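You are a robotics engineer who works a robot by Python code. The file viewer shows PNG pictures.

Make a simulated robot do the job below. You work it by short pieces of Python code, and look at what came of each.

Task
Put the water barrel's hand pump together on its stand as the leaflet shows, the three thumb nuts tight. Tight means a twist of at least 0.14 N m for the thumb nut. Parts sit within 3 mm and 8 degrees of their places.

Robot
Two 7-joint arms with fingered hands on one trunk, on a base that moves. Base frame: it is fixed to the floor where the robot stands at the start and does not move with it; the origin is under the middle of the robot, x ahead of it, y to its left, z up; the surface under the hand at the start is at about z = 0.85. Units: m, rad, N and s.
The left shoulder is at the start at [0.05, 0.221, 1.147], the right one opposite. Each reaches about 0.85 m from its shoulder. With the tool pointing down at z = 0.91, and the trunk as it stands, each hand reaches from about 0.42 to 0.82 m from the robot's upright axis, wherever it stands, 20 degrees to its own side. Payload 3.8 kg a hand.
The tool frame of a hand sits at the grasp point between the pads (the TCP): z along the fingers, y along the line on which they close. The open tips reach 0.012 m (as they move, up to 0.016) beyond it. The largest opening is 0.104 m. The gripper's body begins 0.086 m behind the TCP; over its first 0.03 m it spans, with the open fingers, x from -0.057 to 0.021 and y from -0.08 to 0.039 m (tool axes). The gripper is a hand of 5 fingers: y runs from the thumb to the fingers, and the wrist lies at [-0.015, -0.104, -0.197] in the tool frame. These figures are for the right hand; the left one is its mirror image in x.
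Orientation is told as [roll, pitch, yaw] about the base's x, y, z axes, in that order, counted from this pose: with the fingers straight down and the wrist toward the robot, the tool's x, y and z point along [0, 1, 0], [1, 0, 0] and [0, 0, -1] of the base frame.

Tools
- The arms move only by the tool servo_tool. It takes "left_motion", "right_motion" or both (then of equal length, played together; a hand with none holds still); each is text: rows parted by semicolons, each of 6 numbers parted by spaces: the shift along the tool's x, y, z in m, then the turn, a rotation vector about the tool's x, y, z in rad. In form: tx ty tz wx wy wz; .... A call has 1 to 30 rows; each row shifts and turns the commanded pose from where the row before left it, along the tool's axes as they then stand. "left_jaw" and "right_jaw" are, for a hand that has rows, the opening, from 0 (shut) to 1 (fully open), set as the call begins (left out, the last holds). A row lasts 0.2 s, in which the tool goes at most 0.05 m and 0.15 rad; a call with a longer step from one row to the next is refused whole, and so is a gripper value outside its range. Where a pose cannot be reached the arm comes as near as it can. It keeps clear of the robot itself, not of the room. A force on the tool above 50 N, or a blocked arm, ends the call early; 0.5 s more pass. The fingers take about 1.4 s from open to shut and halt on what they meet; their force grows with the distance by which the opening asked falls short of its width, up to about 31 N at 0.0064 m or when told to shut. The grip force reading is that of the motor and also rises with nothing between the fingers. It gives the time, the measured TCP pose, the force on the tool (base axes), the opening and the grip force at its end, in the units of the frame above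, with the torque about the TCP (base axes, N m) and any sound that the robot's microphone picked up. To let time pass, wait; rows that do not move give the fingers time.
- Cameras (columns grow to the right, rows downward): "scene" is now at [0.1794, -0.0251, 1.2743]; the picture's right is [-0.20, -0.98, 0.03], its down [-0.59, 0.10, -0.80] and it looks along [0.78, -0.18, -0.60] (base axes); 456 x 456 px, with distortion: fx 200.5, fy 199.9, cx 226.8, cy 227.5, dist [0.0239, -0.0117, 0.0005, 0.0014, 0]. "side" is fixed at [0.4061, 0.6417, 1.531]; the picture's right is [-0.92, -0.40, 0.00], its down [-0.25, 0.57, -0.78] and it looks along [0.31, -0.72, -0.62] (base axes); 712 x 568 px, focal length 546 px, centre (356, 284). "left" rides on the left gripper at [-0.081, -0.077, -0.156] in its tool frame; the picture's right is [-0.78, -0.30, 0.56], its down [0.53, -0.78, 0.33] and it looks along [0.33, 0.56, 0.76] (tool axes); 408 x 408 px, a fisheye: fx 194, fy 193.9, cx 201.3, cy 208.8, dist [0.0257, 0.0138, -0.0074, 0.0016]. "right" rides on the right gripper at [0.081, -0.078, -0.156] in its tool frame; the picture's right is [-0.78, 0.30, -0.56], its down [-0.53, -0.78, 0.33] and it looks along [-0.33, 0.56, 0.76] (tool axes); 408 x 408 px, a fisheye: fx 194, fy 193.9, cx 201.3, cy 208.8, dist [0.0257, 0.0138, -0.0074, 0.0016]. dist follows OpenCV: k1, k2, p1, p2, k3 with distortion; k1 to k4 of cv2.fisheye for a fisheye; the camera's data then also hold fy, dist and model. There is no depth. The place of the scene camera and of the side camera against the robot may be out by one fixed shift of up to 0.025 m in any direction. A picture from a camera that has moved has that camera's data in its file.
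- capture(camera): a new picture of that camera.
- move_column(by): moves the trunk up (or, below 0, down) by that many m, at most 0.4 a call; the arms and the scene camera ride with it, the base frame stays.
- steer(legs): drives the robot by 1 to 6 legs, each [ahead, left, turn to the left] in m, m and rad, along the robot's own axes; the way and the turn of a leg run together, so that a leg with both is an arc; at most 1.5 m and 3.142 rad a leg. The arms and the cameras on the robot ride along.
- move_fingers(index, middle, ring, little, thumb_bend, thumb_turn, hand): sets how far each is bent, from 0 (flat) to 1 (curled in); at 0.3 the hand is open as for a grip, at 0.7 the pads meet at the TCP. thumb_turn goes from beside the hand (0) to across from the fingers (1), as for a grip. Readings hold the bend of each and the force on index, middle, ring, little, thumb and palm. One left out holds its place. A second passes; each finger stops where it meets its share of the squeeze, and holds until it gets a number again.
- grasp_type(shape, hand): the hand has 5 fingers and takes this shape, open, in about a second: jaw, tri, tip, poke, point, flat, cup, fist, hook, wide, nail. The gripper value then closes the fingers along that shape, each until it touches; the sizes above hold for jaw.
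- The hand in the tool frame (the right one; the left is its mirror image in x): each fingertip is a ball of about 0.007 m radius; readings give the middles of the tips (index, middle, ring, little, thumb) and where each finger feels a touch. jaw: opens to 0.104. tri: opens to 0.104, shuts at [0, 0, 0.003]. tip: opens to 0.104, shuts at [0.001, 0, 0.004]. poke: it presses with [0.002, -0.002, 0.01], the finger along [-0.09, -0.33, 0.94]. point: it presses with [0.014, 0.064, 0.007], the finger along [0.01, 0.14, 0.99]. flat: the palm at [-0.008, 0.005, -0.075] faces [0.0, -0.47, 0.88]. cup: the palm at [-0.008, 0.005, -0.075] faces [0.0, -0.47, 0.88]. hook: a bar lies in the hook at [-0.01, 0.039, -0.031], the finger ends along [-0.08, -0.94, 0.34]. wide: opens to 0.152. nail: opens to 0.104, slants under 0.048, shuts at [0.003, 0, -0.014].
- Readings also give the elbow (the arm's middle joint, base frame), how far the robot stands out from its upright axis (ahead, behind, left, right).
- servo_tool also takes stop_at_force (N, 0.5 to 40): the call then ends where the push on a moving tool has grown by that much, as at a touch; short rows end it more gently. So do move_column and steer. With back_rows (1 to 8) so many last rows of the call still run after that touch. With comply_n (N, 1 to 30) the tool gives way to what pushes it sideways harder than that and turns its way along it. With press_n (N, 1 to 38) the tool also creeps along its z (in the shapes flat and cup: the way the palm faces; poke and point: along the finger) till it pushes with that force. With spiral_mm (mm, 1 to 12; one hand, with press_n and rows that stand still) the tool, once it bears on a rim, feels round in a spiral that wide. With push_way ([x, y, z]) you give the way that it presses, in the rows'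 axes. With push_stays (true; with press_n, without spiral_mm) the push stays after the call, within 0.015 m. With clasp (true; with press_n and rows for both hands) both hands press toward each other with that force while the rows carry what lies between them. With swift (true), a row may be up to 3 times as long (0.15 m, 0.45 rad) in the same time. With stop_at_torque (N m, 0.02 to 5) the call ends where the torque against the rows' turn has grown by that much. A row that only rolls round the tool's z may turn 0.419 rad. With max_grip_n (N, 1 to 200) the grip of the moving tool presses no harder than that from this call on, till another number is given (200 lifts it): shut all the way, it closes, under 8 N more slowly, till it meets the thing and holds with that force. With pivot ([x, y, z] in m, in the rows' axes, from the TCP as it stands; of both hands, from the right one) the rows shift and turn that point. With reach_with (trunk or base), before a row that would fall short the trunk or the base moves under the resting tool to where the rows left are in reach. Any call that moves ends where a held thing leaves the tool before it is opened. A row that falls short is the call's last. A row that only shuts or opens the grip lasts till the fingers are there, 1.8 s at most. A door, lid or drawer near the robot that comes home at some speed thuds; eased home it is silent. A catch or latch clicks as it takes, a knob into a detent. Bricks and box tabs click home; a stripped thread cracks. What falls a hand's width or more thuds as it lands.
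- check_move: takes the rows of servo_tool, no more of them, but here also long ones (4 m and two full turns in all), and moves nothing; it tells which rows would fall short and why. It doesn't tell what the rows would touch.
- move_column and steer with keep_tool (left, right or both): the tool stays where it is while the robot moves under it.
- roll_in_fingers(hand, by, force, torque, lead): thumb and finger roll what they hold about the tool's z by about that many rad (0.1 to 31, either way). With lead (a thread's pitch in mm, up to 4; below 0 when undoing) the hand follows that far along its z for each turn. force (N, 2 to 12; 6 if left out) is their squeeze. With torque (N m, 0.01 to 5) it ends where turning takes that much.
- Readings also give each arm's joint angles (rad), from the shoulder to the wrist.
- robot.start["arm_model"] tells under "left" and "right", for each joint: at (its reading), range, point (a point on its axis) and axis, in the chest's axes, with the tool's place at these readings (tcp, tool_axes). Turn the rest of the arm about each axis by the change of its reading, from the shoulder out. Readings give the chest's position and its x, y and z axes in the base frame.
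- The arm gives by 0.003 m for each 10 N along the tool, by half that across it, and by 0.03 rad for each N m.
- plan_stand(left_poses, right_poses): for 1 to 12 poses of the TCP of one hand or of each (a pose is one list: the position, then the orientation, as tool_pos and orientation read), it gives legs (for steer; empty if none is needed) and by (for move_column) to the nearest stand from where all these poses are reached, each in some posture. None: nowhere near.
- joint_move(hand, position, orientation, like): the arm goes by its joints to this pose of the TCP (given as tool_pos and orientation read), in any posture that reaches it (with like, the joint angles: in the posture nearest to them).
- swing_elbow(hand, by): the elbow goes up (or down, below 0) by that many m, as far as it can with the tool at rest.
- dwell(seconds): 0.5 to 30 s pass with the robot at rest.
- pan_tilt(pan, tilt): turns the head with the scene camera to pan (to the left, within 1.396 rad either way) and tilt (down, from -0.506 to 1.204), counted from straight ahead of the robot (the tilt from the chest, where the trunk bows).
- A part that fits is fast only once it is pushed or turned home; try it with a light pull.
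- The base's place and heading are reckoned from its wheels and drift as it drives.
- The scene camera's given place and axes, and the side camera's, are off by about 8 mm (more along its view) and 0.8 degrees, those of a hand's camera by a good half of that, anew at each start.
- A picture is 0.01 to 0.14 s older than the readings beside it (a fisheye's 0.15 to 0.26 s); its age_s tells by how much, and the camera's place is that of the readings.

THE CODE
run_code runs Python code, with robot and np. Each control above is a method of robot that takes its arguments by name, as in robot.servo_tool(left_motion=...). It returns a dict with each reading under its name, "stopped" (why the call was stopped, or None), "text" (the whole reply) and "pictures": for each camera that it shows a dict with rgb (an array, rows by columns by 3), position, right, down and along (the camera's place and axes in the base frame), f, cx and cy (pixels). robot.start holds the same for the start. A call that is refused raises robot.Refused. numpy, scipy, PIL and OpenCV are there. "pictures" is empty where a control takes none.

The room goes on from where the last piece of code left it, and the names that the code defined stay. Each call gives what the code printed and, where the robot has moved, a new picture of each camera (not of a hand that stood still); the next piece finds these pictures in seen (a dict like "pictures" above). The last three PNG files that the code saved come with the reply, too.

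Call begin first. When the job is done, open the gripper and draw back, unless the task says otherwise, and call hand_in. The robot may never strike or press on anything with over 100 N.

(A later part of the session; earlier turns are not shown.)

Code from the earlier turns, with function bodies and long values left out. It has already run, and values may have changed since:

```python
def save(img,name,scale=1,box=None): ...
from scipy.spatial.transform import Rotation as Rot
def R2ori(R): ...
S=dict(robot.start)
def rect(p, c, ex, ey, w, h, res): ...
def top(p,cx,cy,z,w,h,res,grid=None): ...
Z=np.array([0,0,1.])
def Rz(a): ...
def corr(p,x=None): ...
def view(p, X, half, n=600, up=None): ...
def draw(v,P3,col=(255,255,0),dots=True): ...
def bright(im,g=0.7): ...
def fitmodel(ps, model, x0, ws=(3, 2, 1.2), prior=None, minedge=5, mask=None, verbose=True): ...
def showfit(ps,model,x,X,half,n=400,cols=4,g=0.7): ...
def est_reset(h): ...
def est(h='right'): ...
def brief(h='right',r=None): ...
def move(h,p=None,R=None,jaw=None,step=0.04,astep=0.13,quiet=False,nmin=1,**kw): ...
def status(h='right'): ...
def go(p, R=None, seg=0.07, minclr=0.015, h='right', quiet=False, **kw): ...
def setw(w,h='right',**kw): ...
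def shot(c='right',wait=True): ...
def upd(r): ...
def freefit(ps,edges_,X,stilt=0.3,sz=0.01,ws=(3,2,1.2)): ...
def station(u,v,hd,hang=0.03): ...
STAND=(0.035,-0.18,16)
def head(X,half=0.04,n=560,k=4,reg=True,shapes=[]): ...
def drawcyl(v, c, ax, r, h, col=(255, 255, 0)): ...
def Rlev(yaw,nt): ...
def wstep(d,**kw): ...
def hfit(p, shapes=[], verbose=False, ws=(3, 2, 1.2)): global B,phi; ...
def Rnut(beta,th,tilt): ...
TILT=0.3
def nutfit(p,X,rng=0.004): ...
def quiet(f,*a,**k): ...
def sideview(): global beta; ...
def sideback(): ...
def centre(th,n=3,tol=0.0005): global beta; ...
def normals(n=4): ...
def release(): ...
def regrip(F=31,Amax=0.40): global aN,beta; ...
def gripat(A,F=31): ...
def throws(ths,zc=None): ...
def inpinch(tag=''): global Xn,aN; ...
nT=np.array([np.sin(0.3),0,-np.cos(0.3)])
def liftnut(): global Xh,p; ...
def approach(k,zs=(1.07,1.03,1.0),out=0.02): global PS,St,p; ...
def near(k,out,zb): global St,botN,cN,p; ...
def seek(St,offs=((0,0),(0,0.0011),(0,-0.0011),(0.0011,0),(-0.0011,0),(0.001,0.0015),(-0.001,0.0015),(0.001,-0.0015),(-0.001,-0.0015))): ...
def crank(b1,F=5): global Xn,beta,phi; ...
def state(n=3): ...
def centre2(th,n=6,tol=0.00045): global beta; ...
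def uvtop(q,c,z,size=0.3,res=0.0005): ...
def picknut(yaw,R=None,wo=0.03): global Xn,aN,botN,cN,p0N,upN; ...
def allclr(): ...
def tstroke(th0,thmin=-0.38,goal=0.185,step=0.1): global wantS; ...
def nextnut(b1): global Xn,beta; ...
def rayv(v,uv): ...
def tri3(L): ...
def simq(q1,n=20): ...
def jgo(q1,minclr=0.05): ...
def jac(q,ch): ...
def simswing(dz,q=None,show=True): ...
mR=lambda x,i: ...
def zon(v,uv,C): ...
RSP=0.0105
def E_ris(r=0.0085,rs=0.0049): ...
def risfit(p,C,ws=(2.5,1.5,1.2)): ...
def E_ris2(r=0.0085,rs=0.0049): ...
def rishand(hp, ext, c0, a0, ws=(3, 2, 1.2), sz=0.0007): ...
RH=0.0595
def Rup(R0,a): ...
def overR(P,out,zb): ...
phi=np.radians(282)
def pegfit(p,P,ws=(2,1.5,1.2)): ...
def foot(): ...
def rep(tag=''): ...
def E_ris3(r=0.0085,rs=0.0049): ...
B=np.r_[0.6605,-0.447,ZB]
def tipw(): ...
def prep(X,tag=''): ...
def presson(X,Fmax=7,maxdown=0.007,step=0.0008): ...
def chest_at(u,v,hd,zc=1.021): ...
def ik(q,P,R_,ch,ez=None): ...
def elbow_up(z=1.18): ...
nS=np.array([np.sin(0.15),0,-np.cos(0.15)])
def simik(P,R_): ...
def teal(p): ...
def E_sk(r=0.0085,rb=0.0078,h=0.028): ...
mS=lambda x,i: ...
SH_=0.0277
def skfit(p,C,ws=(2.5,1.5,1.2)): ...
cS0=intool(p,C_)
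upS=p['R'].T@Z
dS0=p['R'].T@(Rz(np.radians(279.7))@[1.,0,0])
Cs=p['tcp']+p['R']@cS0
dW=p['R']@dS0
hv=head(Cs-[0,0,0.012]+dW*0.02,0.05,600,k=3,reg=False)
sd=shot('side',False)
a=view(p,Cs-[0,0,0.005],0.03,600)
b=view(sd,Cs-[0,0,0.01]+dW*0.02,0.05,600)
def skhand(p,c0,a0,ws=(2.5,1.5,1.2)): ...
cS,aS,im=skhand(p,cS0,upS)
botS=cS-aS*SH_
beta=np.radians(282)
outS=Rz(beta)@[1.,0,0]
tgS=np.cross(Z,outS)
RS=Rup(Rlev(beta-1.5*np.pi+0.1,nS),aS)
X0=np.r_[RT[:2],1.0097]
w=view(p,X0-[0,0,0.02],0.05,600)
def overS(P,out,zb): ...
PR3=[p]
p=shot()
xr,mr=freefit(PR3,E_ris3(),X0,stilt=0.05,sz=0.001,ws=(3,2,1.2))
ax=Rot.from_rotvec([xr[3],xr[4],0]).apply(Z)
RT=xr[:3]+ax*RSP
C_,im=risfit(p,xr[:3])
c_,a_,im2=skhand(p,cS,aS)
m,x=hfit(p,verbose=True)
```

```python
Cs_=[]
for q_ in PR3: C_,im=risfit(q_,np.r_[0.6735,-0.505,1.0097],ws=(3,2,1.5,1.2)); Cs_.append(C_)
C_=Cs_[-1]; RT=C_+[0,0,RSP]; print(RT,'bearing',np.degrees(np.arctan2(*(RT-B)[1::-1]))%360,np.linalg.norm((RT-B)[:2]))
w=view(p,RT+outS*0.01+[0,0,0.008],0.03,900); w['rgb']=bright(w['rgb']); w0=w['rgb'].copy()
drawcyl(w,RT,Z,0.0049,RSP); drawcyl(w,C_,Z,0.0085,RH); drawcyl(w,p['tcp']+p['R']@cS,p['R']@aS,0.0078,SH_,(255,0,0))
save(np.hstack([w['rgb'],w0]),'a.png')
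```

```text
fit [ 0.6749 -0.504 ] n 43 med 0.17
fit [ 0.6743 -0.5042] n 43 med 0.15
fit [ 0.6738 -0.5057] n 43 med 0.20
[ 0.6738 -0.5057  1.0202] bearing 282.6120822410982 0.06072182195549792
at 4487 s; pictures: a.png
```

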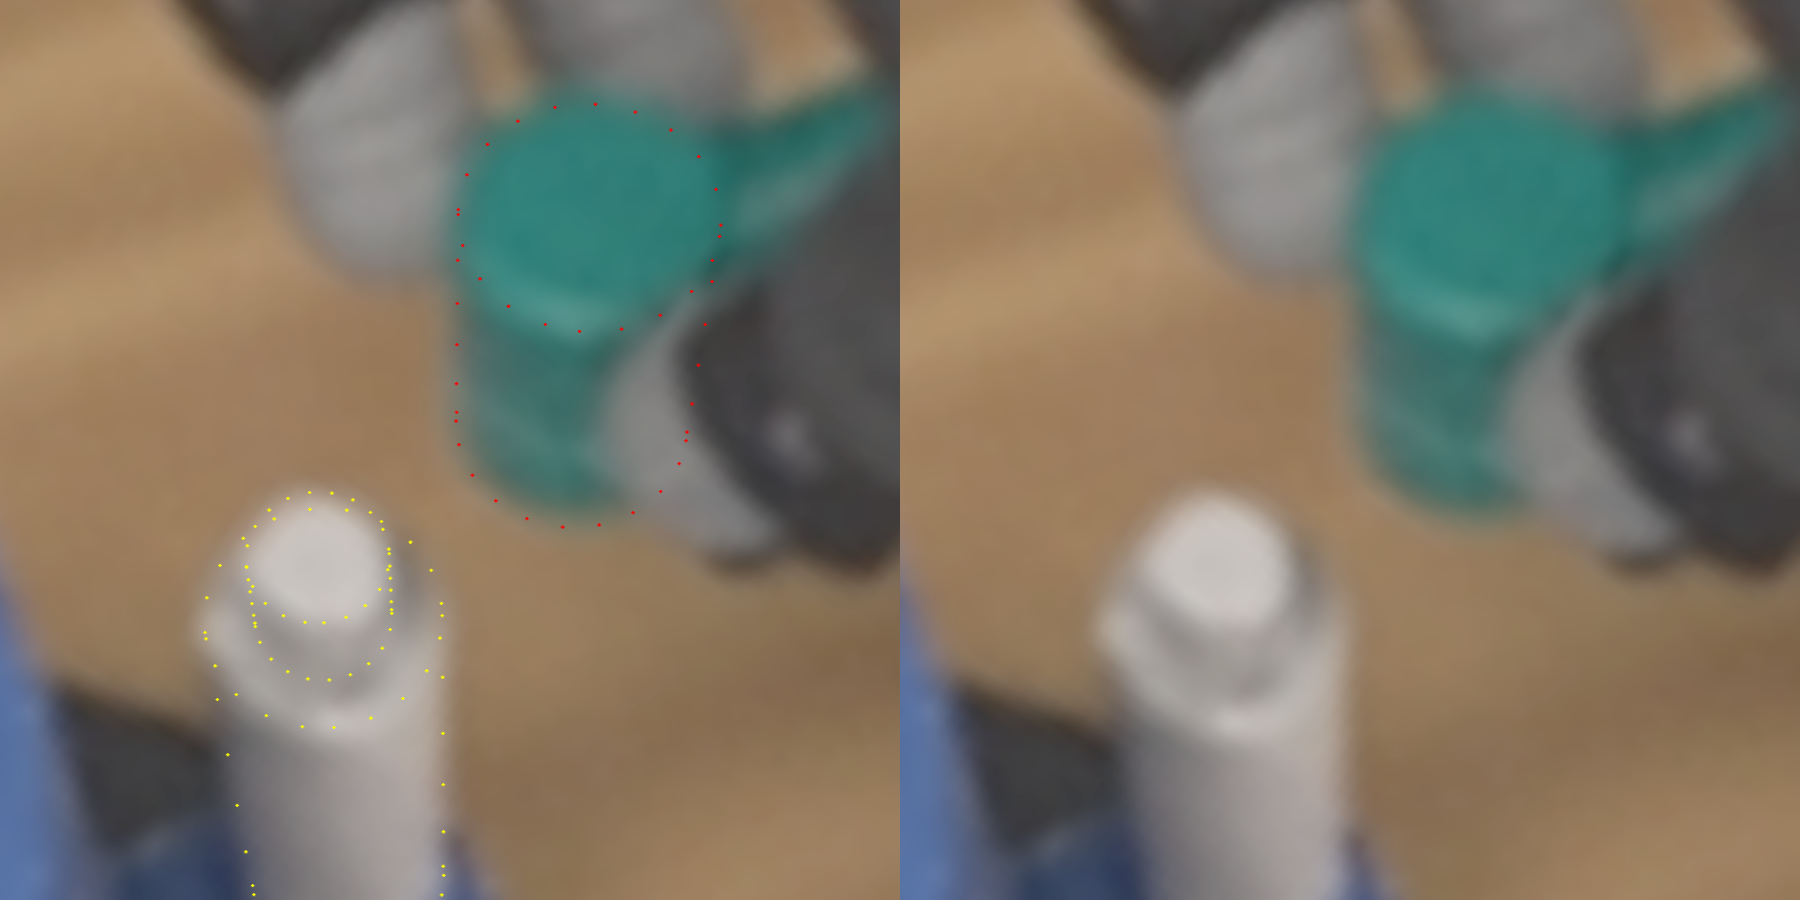

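```python
def sfoot(): p0,Ra=est(); return p0+Ra@botS
def srep(tag=''):
    r=upd(robot.dwell(seconds=0.5)); F=np.array(S['right_mean force']); nb=sfoot(); ff=S['right_finger forces']
    print(tag,'foot r %.1f t %.1f z %.1f'%((nb-RT)@outS*1e3,(nb-RT)@tgS*1e3,(nb-RT)[2]*1e3),'Fr %.1f Ft %.1f Fz %.1f'%(F@outS,F@tgS,F[2]),'ff',ff[0],ff[1],ff[4],r.get('heard','')); return F
RT=np.array([0.674,-0.5053,1.0202])
r=move('right',overS(RT,0.0,1.0255),RS,step=0.002,stop_at_force=1.5,quiet=True); srep()
p=shot(); w=view(p,RT+[0,0,0.005],0.025,800); w['rgb']=bright(w['rgb']); w0=w['rgb'].copy()
drawcyl(w,RT,Z,0.0049,RSP); drawcyl(w,RT-[0,0,RSP],Z,0.0085,RH); drawcyl(w,p['tcp']+p['R']@cS,p['R']@aS,0.0078,SH_,(255,0,0))
save(np.hstack([w['rgb'],w0]),'a.png')
```

```text
foot r -0.2 t 0.1 z 5.9 Fr -0.0 Ft 0.2 Fz 0.2 ff 3.8 2.3 5.9
at 4490 s; pictures: scene, right, side, a.png
```

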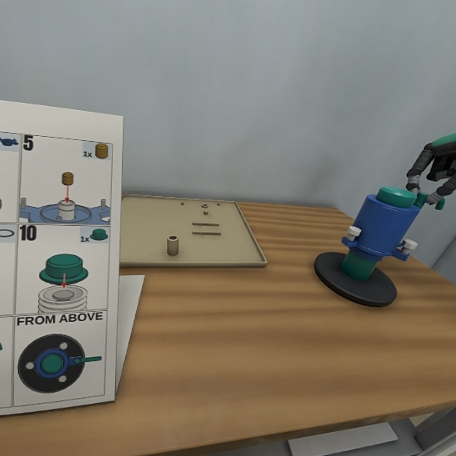

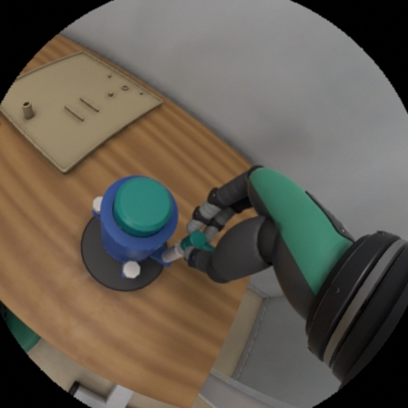

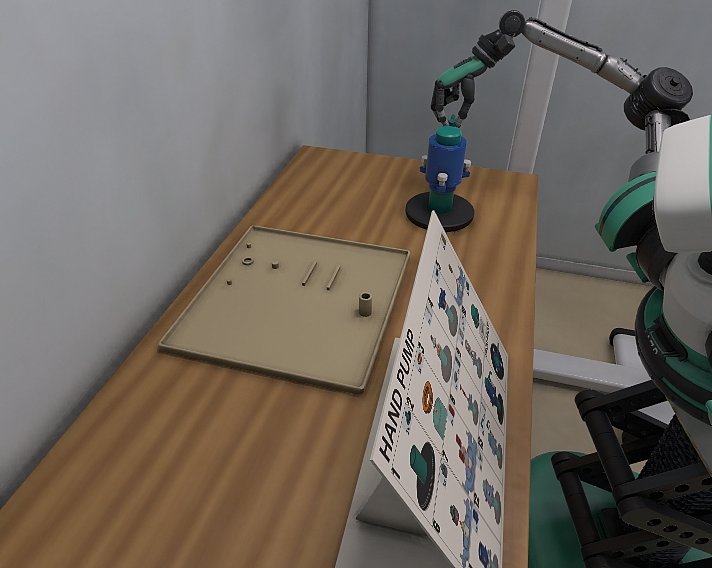

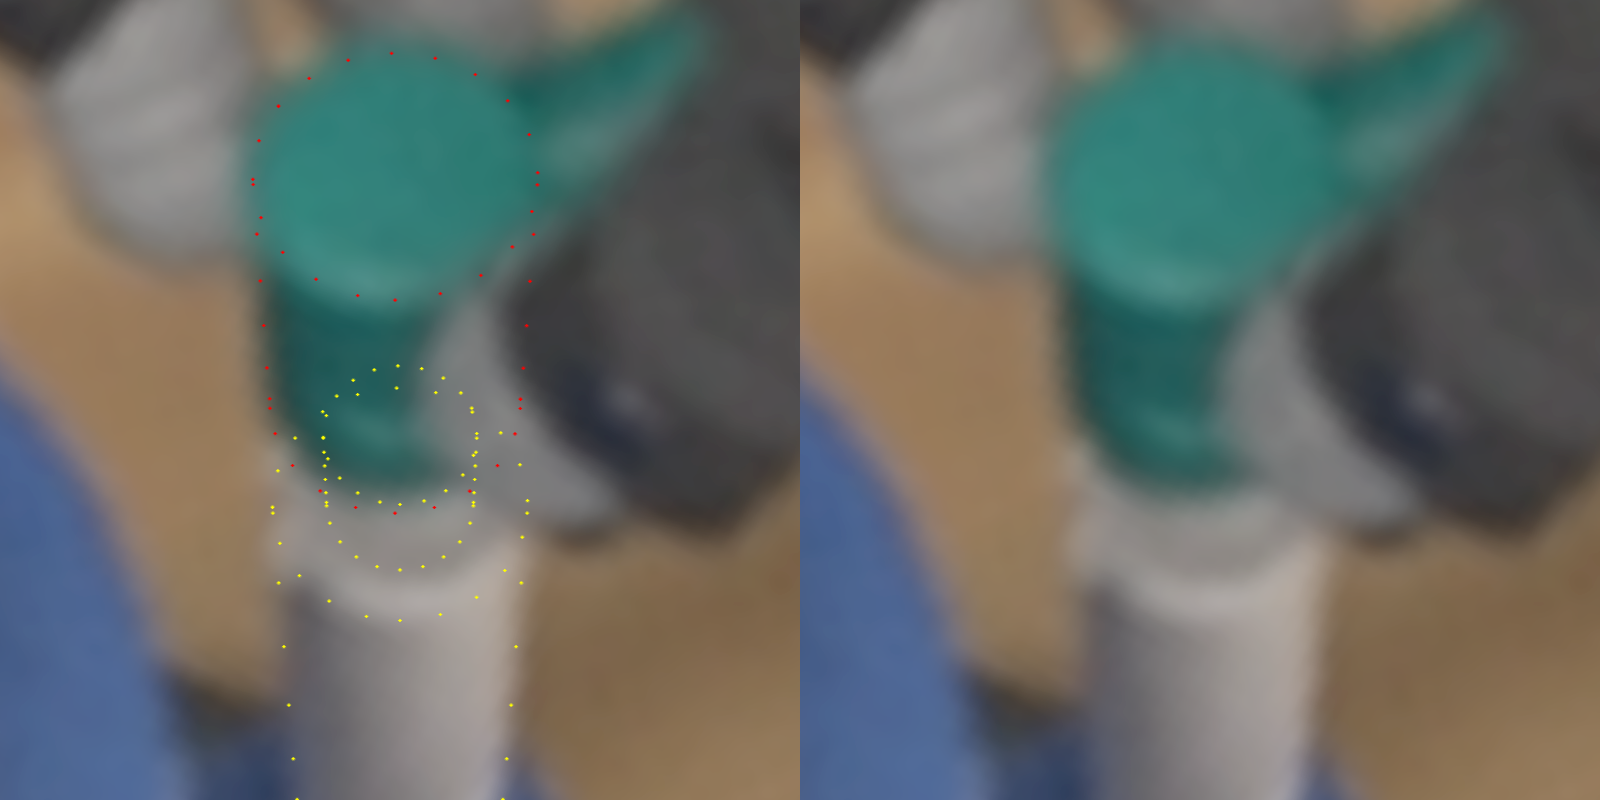

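```python
quiet(wstep,[[0,0,-0.001]]*3)
for i in range(15):
    r=quiet(wstep,[[0,0,-0.001]]); F=srep(r.get('heard',''))
    if F[2]>1.3 or np.hypot(*F[:2])>2 or not S.get('right_touch') or (sfoot()-RT)[2]<-0.0098: break
p=shot(); w=view(p,RT,0.03,800); w['rgb']=bright(w['rgb']); hv=head(RT+outS*0.02,0.05,800,k=2,reg=False)
save(np.hstack([w['rgb'],bright(hv['rgb'])]),'a.png')
```

```text
foot r -0.7 t -0.1 z 1.8 Fr 0.2 Ft -0.5 Fz -0.3 ff 3.8 2.3 5.9 
 foot r -0.8 t -0.4 z 0.8 Fr -0.1 Ft 0.2 Fz -0.1 ff 3.8 2.4 5.8 
 foot r -0.9 t -0.5 z -0.0 Fr -0.2 Ft -0.1 Fz -0.3 ff 4.3 1.9 6.1 
 foot r -0.9 t -0.5 z -1.1 Fr 0.1 Ft 0.0 Fz -0.1 ff 4.2 2.0 6.1 
 foot r -1.0 t -0.7 z -2.1 Fr -0.1 Ft -0.0 Fz -0.1 ff 4.3 2.0 6.0 
 foot r -1.0 t -0.7 z -3.1 Fr 0.1 Ft 0.2 Fz -0.2 ff 4.4 2.0 6.1 
 foot r -1.0 t -0.6 z -4.0 Fr 0.5 Ft 0.0 Fz -0.1 ff 4.3 2.0 6.2 
 foot r -0.8 t -0.6 z -5.1 Fr -0.0 Ft 0.2 Fz 0.3 ff 4.4 2.2 6.0 
 foot r -0.8 t -0.6 z -6.1 Fr -0.4 Ft -0.1 Fz 0.3 ff 4.3 1.9 6.1 
 foot r -0.9 t -0.7 z -7.3 Fr 0.4 Ft 0.4 Fz -0.3 ff 4.3 2.0 6.1 
 foot r -0.9 t -0.8 z -8.3 Fr 0.1 Ft 0.3 Fz -0.3 ff 4.3 2.0 6.1 
 foot r -1.1 t -0.6 z -9.7 Fr -0.0 Ft 0.3 Fz -0.2 ff 4.2 2.0 6.1 
 foot r -1.3 t -0.5 z -10.9 Fr 0.2 Ft 0.2 Fz 1.8 ff 4.3 2.2 6.2
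at 4507 s; pictures: scene, right, side, a.png
```

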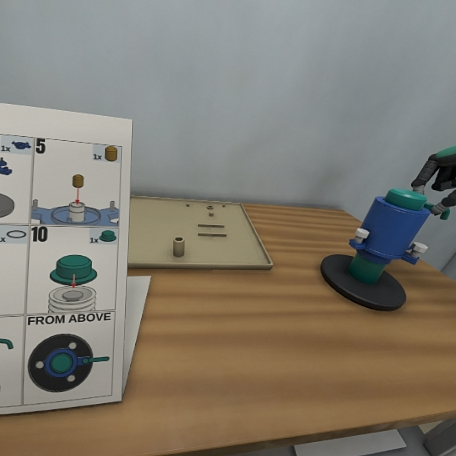

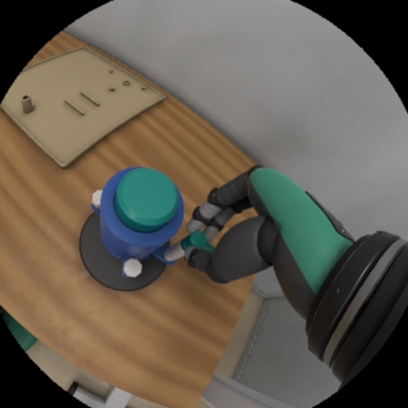

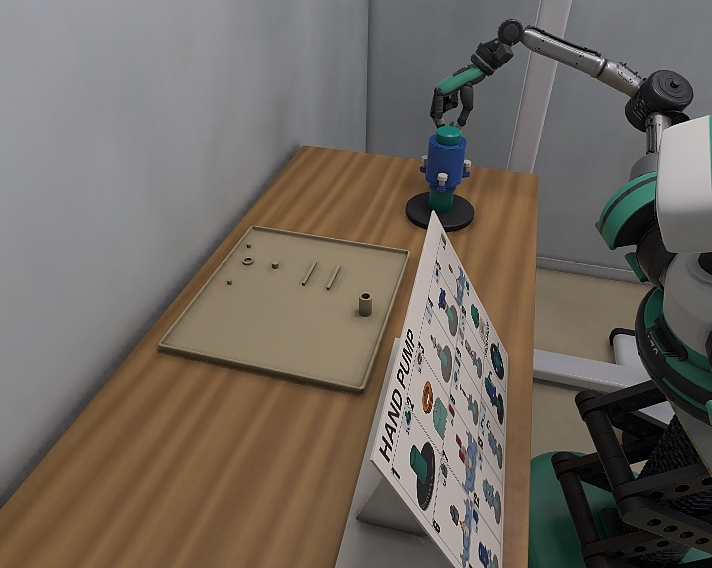

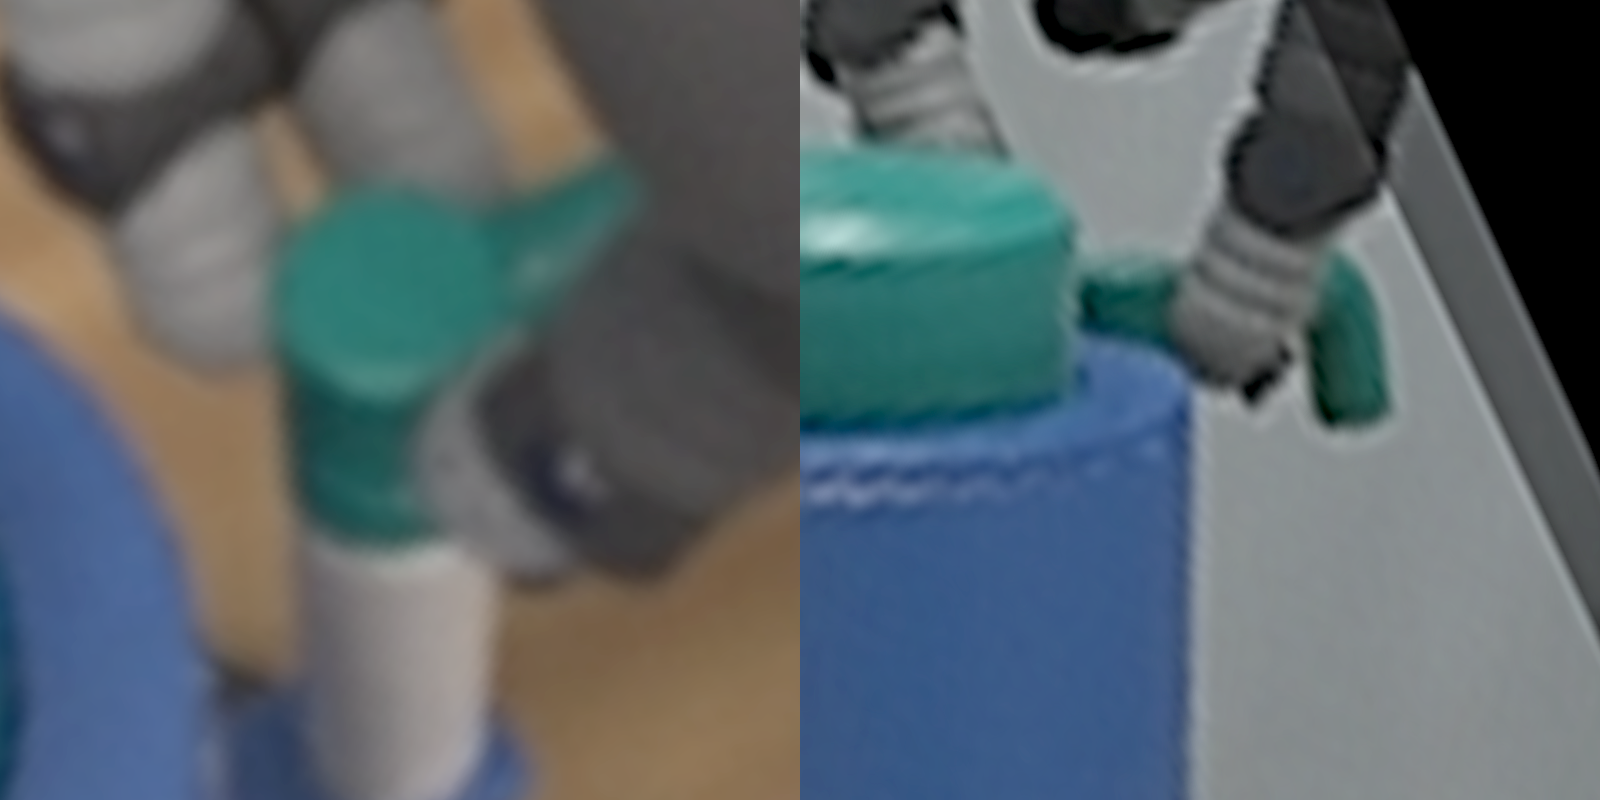

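```python
quiet(wstep,[[0,0,0.0006]]); setw(0.019,max_grip_n=3); setw(0.025); print(S['right_finger forces'],S['right_force'])
r=wstep([[0,0,0.003]+outS*0.0003]*8,stop_at_force=1.5); print(r['stopped'])
go(np.r_[B[:2],1.085]+outS*0.14,Rlev(0.2,nS),stop_at_force=2,minclr=0.02); pT=shot(); m,x=hfit(pT,verbose=True); print(B,np.degrees(phi)%360)
go(np.r_[B[:2],1.06]+outS*0.165,Rlev(0.2,nS),stop_at_force=2,minclr=0.015); pT2=shot()
save(np.hstack([bright(top(corr(q_),0.672,-0.50,1.030,0.18,0.18,0.0002,grid=0.02)) for q_ in (pT,pT2)]),'a.png')
```

```text
[0.0, 0.0, 0.0, 0.0, 0.0, 0.0] [-0.4, 0.3, 0.7]
None
at [ 0.6902 -0.5839  1.0853] [0.15  0.001 0.202] clr ('pole', 15, 0.054) q [0.88, 2.073, -0.305, 1.183, 2.183, -1.412, -0.222]
fit [ 0.6605 -0.445   4.836 ] n 41 med 0.16
[ 0.6605 -0.445   0.9508] 277.08117667252026
at [ 0.6946 -0.6057  1.0604] [0.15  0.    0.201] clr ('pole', 15, 0.037) q [0.929, 2.042, -0.396, 1.166, 2.176, -1.381, -0.278]
at 4519 s; pictures: scene, right, side, a.png
```

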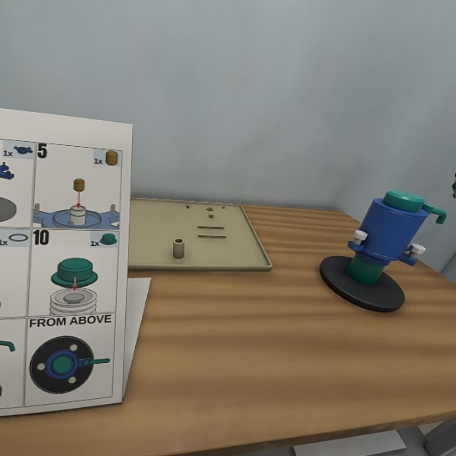

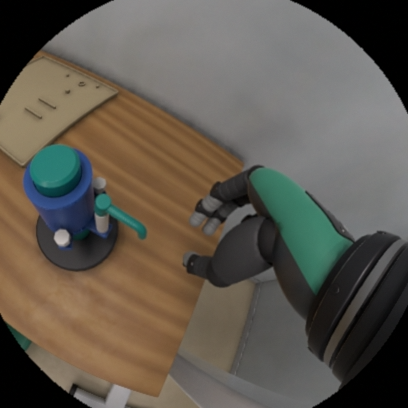

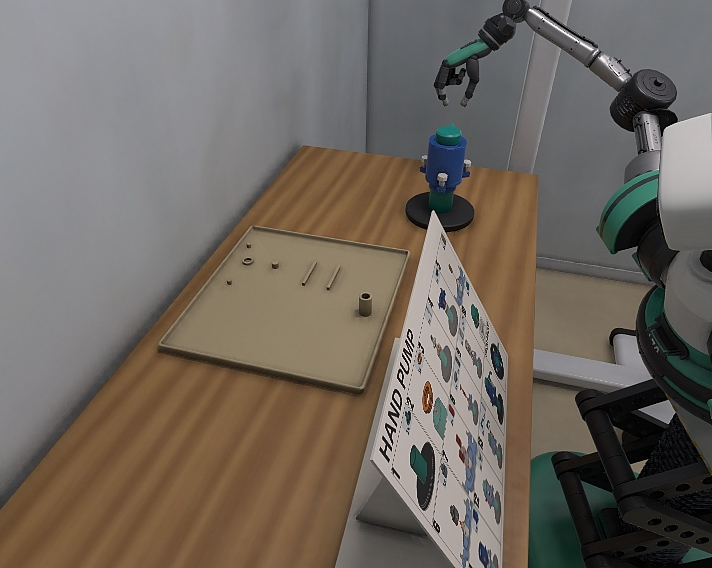

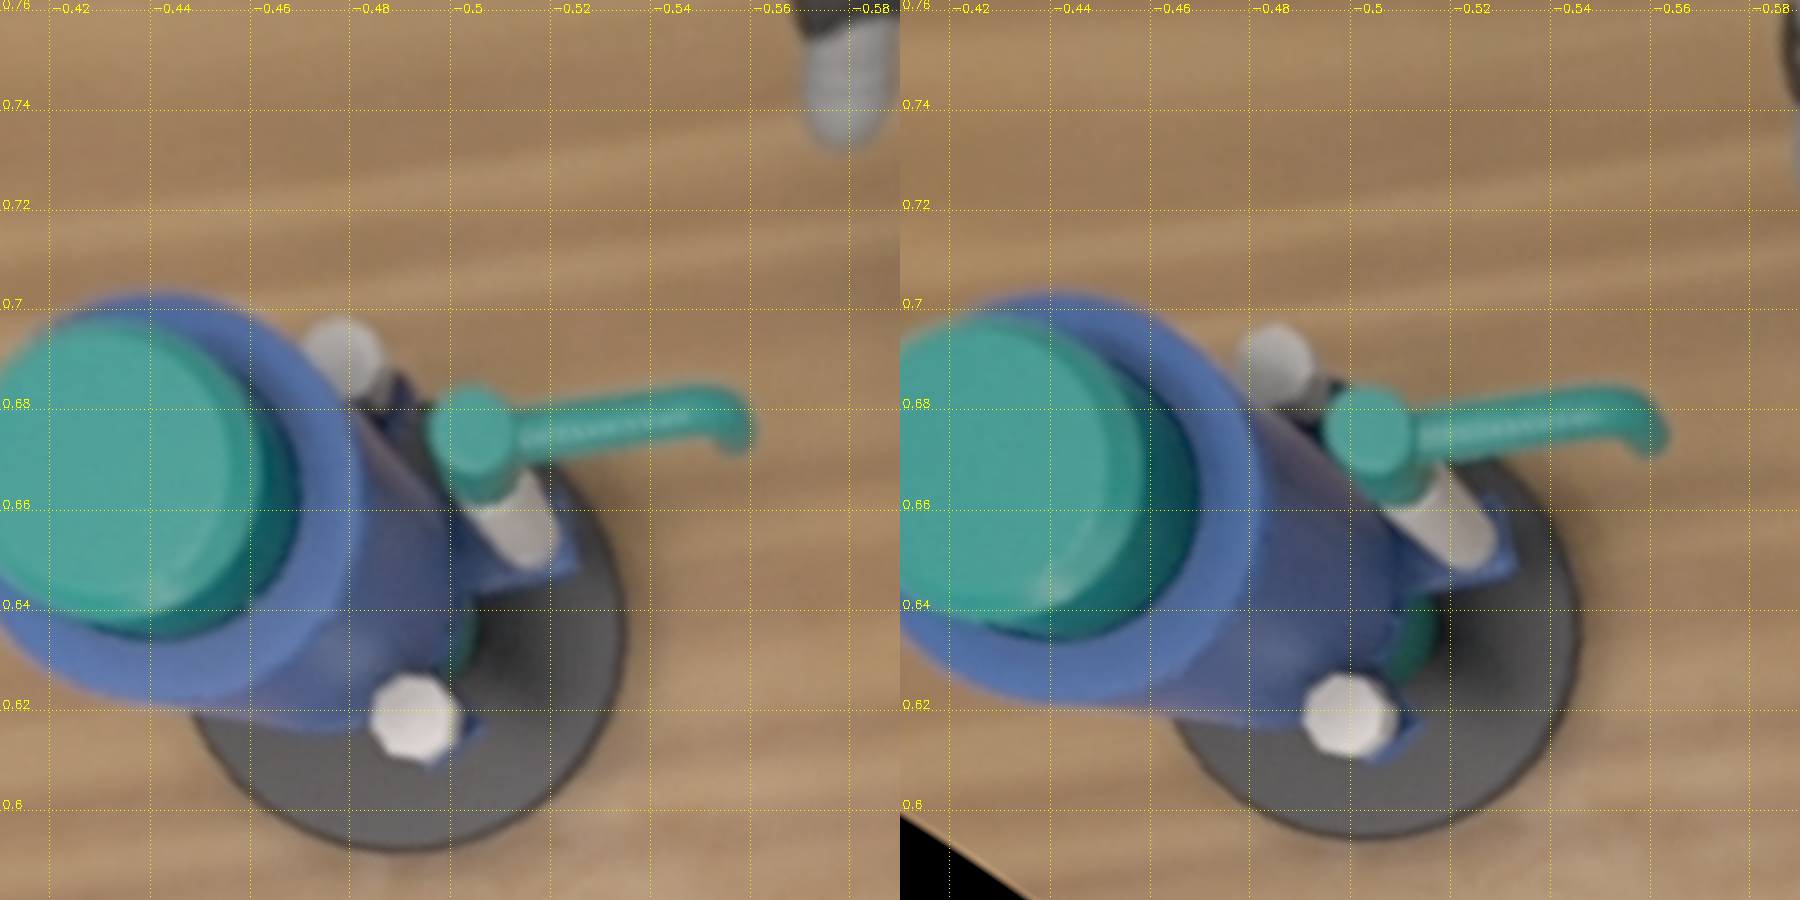

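```python
def spoutang(q_,S0,show=None):
    # bearing of the pipe, and of the outlet from the two nuts beside it
    b0=np.radians(281); o_=Rz(b0)@[1.,0,0]; t_=np.cross(Z,o_); res=0.0002
    im=rect(corr(q_),np.r_[S0[:2],1.030]+o_*0.027,o_,-t_,0.028,0.03,res).astype(float); g=np.clip(im[...,1]-im[...,0]-5,0,40)
    yy=(np.arange(g.shape[0])-(g.shape[0]-1)/2)*res; xx=(np.arange(g.shape[1])-(g.shape[1]-1)/2)*res+0.027
    cen=-(g*yy[:,None]).sum(0)/g.sum(0); k,c0=np.polyfit(xx,cen,1)
    N=[nutfit(q_,np.r_[B[:2],0.9792]+Rz(b0+s*np.radians(60))@[0.0512,0,0],0.005) for s in(1,-1)]; d=N[0][0]-N[1][0]
    pa_=np.degrees(b0+np.arctan(k)); oa=(np.degrees(np.arctan2(d[1],d[0]))-90)%360
    print('pipe %.1f outlet %.1f diff %.1f'%(pa_,oa,pa_-oa),'nut scores %.1f %.1f span %.4f'%(N[0][2],N[1][2],np.linalg.norm(d)),'root offset %.1f'%(c0*1e3))
    return np.r_[S0[:2],1.030]+t_*c0,pa_,oa
for q_ in (pT2,pT): S1,pa_,oa=spoutang(q_,RT)
PV=(np.r_[B[:2],1.085]+outS*0.14,Rlev(0.2,nS))
def nudge(extra=0.0):
    RN=Rlev(0.2,nS); oo=Rz(np.radians(oa))@[1.,0,0]; tt=np.cross(Z,oo); th_=np.array(S['right_fingertips'][4])
    Pn=S1+oo*0.037-tt*(0.012-extra)-RN@th_
    go(Pn-tt*0.007+[0,0,0.03],RN,quiet=True,stop_at_force=2); move('right',Pn-tt*0.007,RN,step=0.004,stop_at_force=1.2,quiet=True); print(S['right_finger forces'])
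    quiet(wstep,[tt*0.001]*7); upd(robot.dwell(seconds=0.5)); p0,Ra=est(); print('thumb off the wanted axis %.1f'%((p0+Ra@np.array(S['right_fingertips'][4])-S1)@tt*1e3),S['right_finger forces'],S['right_mean force'])
    pN=shot(); quiet(wstep,[-tt*0.002]*3); quiet(wstep,[[0,0,0.005]]*5); go(*PV,quiet=True,stop_at_force=2); return pN
quiet(setw,0.028); pN=nudge(0.0); pT=shot(); S1,pa_,oa=spoutang(pT,RT)
save(np.hstack([bright(top(corr(q_),0.672,-0.50,1.030,0.16,0.16,0.0002,grid=0.02)) for q_ in (pN,pT)]),'a.png')
```

```text
pipe 279.2 outlet 281.8 diff -2.6 nut scores 5.6 8.3 span 0.0899 root offset -1.1
pipe 278.7 outlet 280.9 diff -2.3 nut scores 5.6 8.5 span 0.0907 root offset -0.7
[0.0, 0.0, 0.0, 0.1, 0.0, 0.0]
thumb off the wanted axis -11.9 [0.1, 0.0, 0.1, 0.1, 0.1, 0.0] [0.02, -0.14, 0.32]
pipe 278.8 outlet 281.0 diff -2.2 nut scores 5.1 8.6 span 0.0911 root offset 0.6
at 4533 s; pictures: scene, right, side, a.png
```

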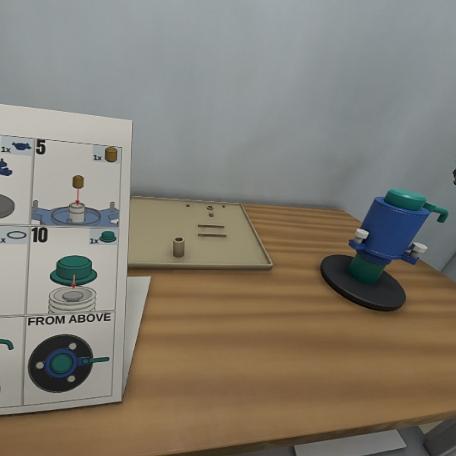

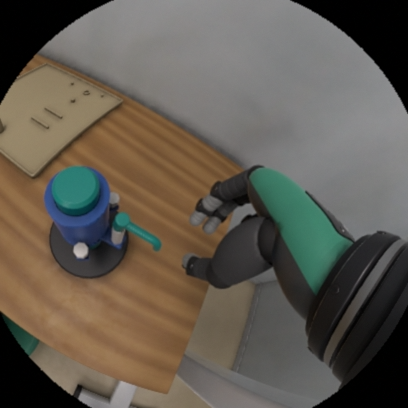

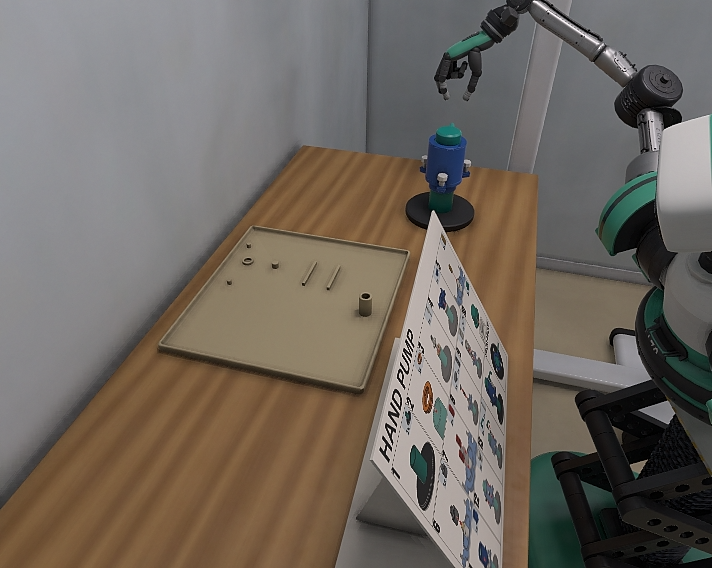

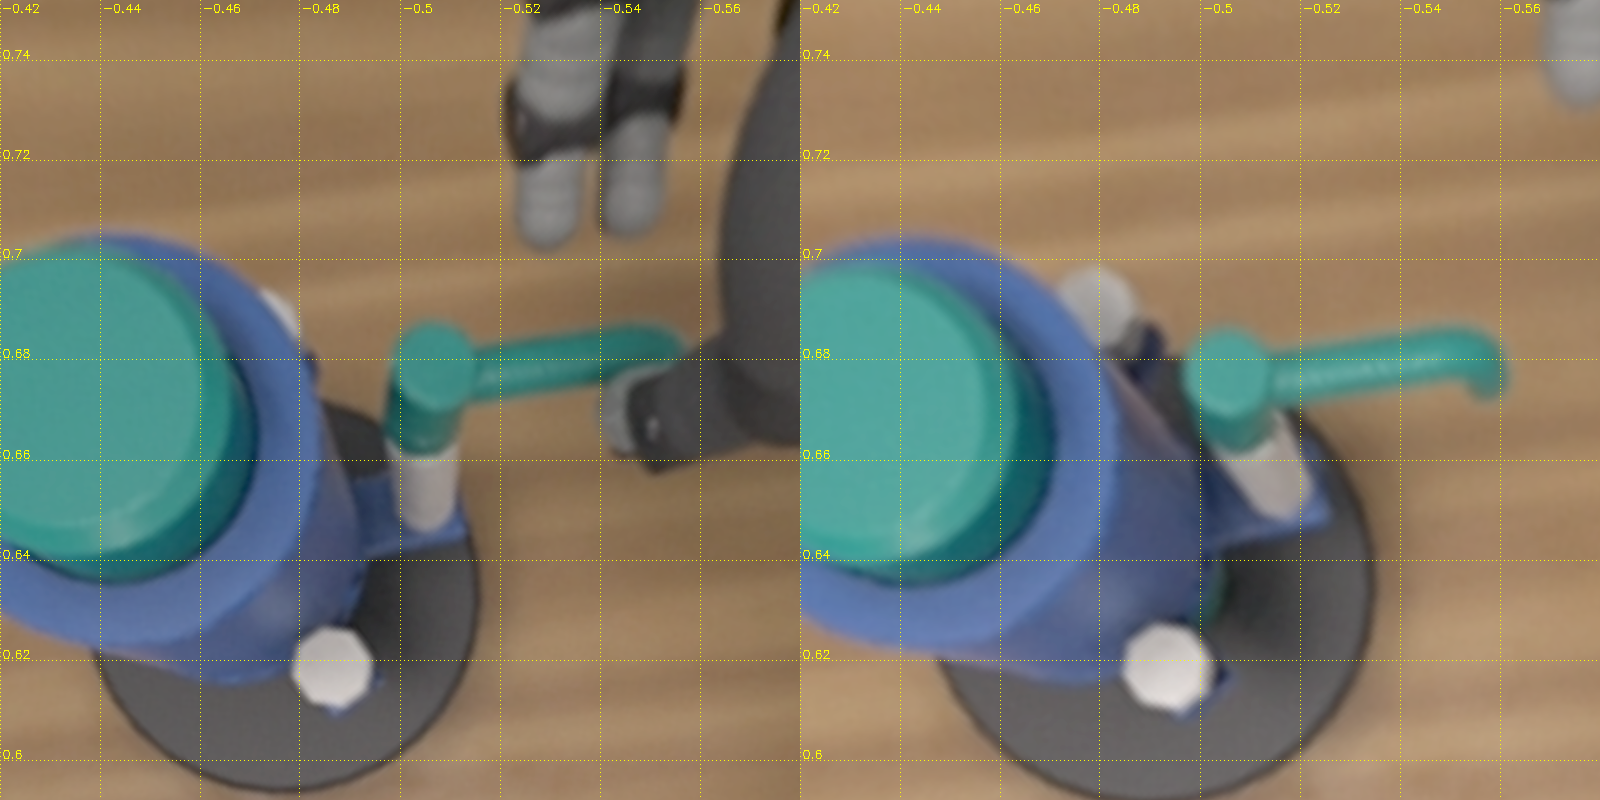

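```python
pN=nudge(0.0005); pT=shot(); S1,pa_,oa=spoutang(pT,RT)
save(np.hstack([bright(top(corr(q_),0.672,-0.50,1.030,0.16,0.16,0.0002,grid=0.02)) for q_ in (pN,pT)]),'a.png')
```

```text
[0.0, 0.1, 0.1, 0.0, 0.0, 0.0]
thumb off the wanted axis -11.8 [0.0, 0.0, 0.1, 0.1, 0.0, 0.0] [-0.23, -0.2, 0.09]
pipe 280.9 outlet 281.3 diff -0.4 nut scores 5.3 8.5 span 0.0909 root offset 0.2
at 4545 s; pictures: scene, side, a.png
```

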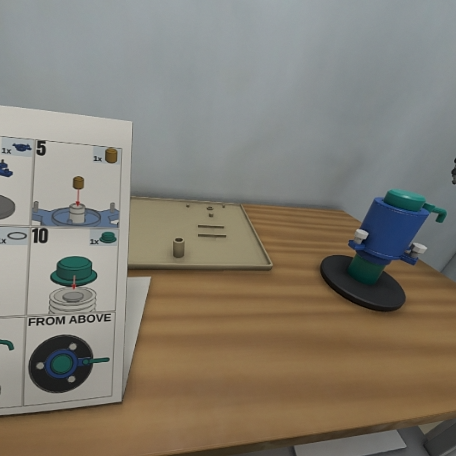

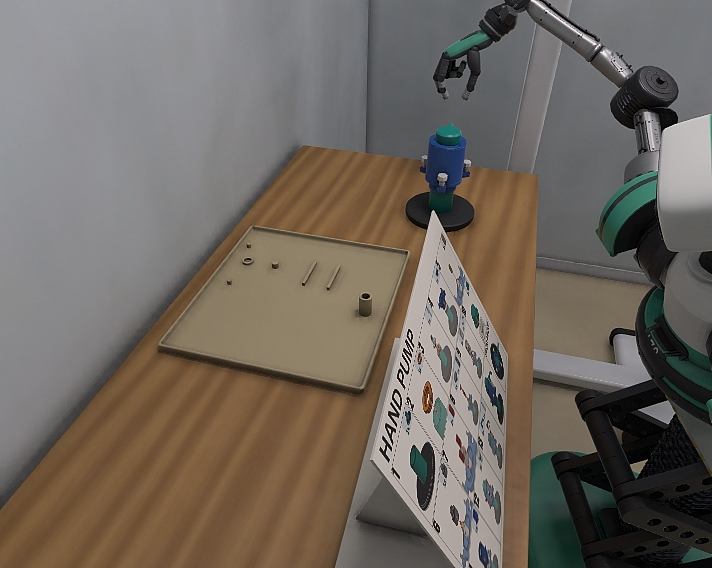

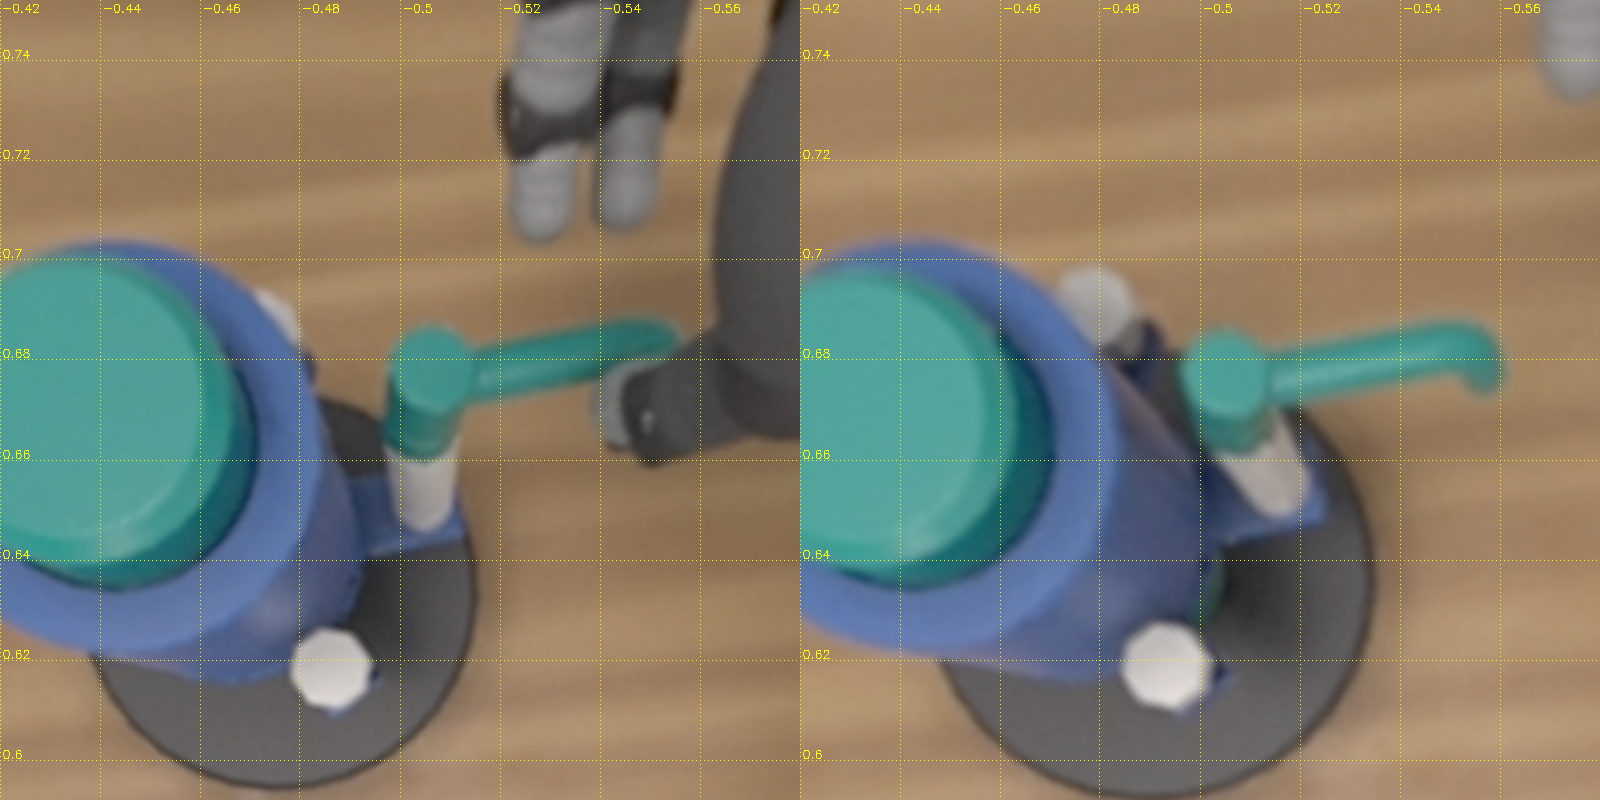

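```python
r=upd(robot.grasp_type(shape='poke',hand='right')); upd(robot.dwell(seconds=1.5)); est_reset('right'); tipI=np.array(S['right_fingertips'][0]); print(tipI)
ST=np.array([0.6742,-0.5052,1.0097+SH_]); RP=Rnut(np.radians(281.3),0,TILT); off=np.array([-0.0015,0.0015,0])
go(ST+off+[0,0,0.007+0.025]-RP@tipI,RP,stop_at_force=2); tipI=np.array(S['right_fingertips'][0])
p=shot(); m=lambda x,i:[(np.r_[x,ST[2]],Z,[('c',-0.0005,0.0086,170,330,-1,14),('c',-SH_+0.0005,0.0078,-75,75,-1,10)])]
q_=teal(p); x=fitmodel([q_],m,ST[:2],prior=lambda x:(x-ST[:2])/0.002*0.5); w=view(p,ST,0.03,800); w['rgb']=bright(w['rgb']); drawcyl(w,ST,Z,0.0082,SH_); save(w,'a.png'); print(tipI)
```

```text
[0.0021 0.0001 0.0031]
at [ 0.6727 -0.5066  1.0721] [ 0.298 -0.005  0.198] clr ('pole', 15, 0.079) q [1.087, 2.108, -0.459, 1.48, 2.258, -1.314, 0.012]
fit [ 0.675  -0.5072] n 15 med 0.46
[0.0021 0.0001 0.0031]
at 4552 s; pictures: scene, right, side, a.png
```

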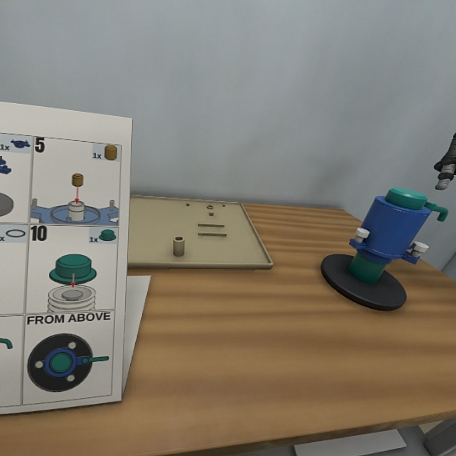

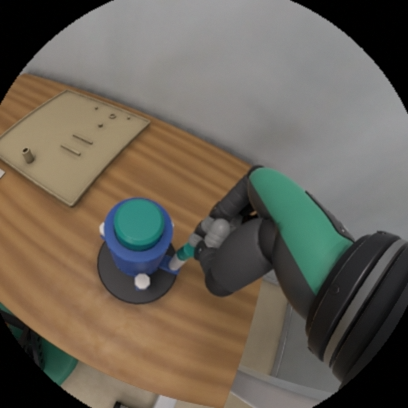

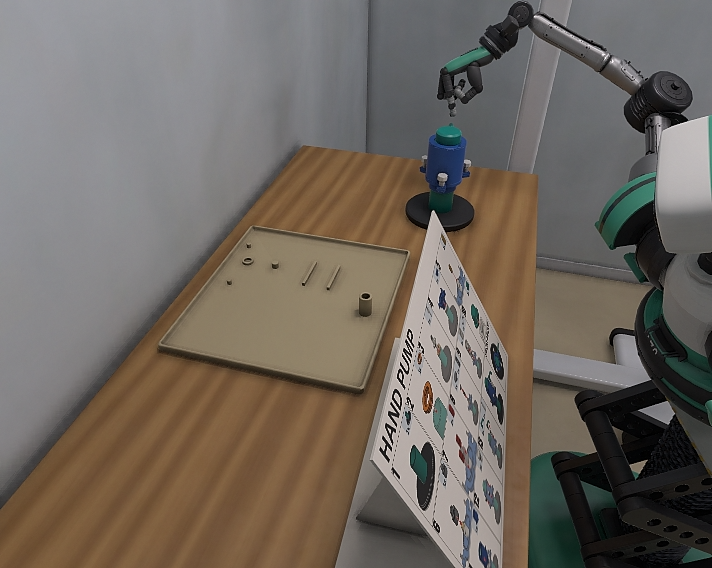

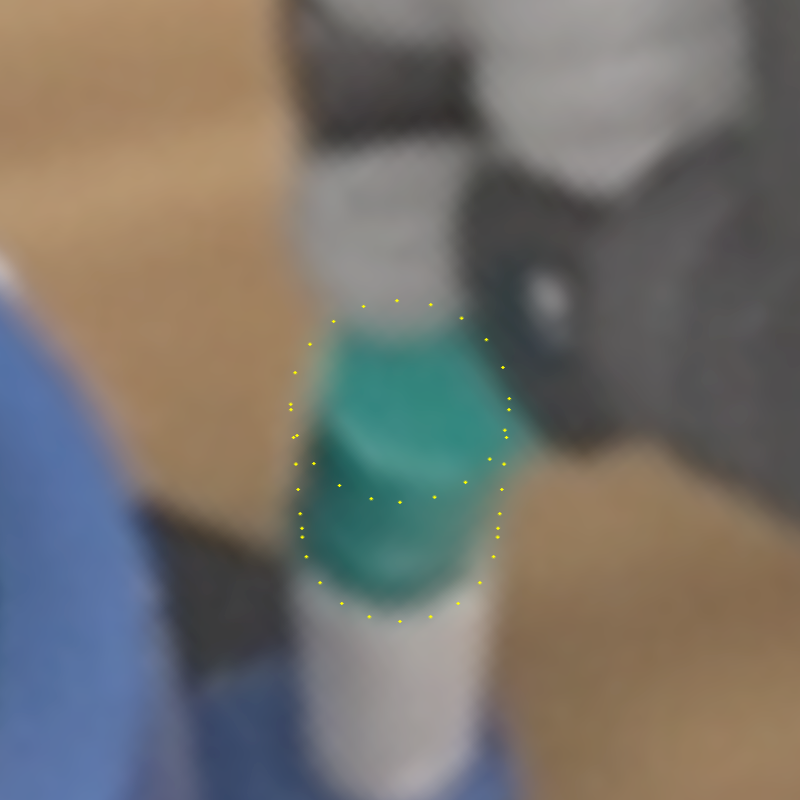

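```python
outS=Rz(np.radians(281.2))@[1.,0,0]; tgS=np.cross(Z,outS); RV=Rlev(0.2,nT); camT=np.array([0.081,-0.078,-0.156])
PV2=np.r_[B[:2],1.09]+outS*0.12; dcam=(PV2+RV@camT-B)@tgS; PV2=PV2-tgS*dcam; print(PV2)
go([0.69,-0.52,1.09],RV,quiet=True); go(PV2,RV,minclr=0.02); pT3=shot(); print('camera off the plane %.4f'%((np.array(corr(pT3)['position'])-B)@tgS))
S1,pa_,oa=spoutang(pT3,RT); hv=head(ST+outS*0.02,0.06,800,k=3,reg=False)
save(np.hstack([bright(top(corr(pT3),0.672,-0.50,1.030,0.16,0.16,0.0002,grid=0.02)),bright(hv['rgb'])]),'a.png')
```

```text
[ 0.7605 -0.5475  1.09  ]
at [ 0.761  -0.5469  1.0908] [ 0.301 -0.001  0.2  ] clr ('pole', 15, 0.094) q [0.25, 2.072, 0.145, 0.808, 2.395, -1.429, -0.257]
camera off the plane 0.0002
pipe 283.4 outlet 281.4 diff 1.9 nut scores 6.5 7.9 span 0.0902 root offset -0.8
at 4560 s; pictures: scene, right, side, a.png
```

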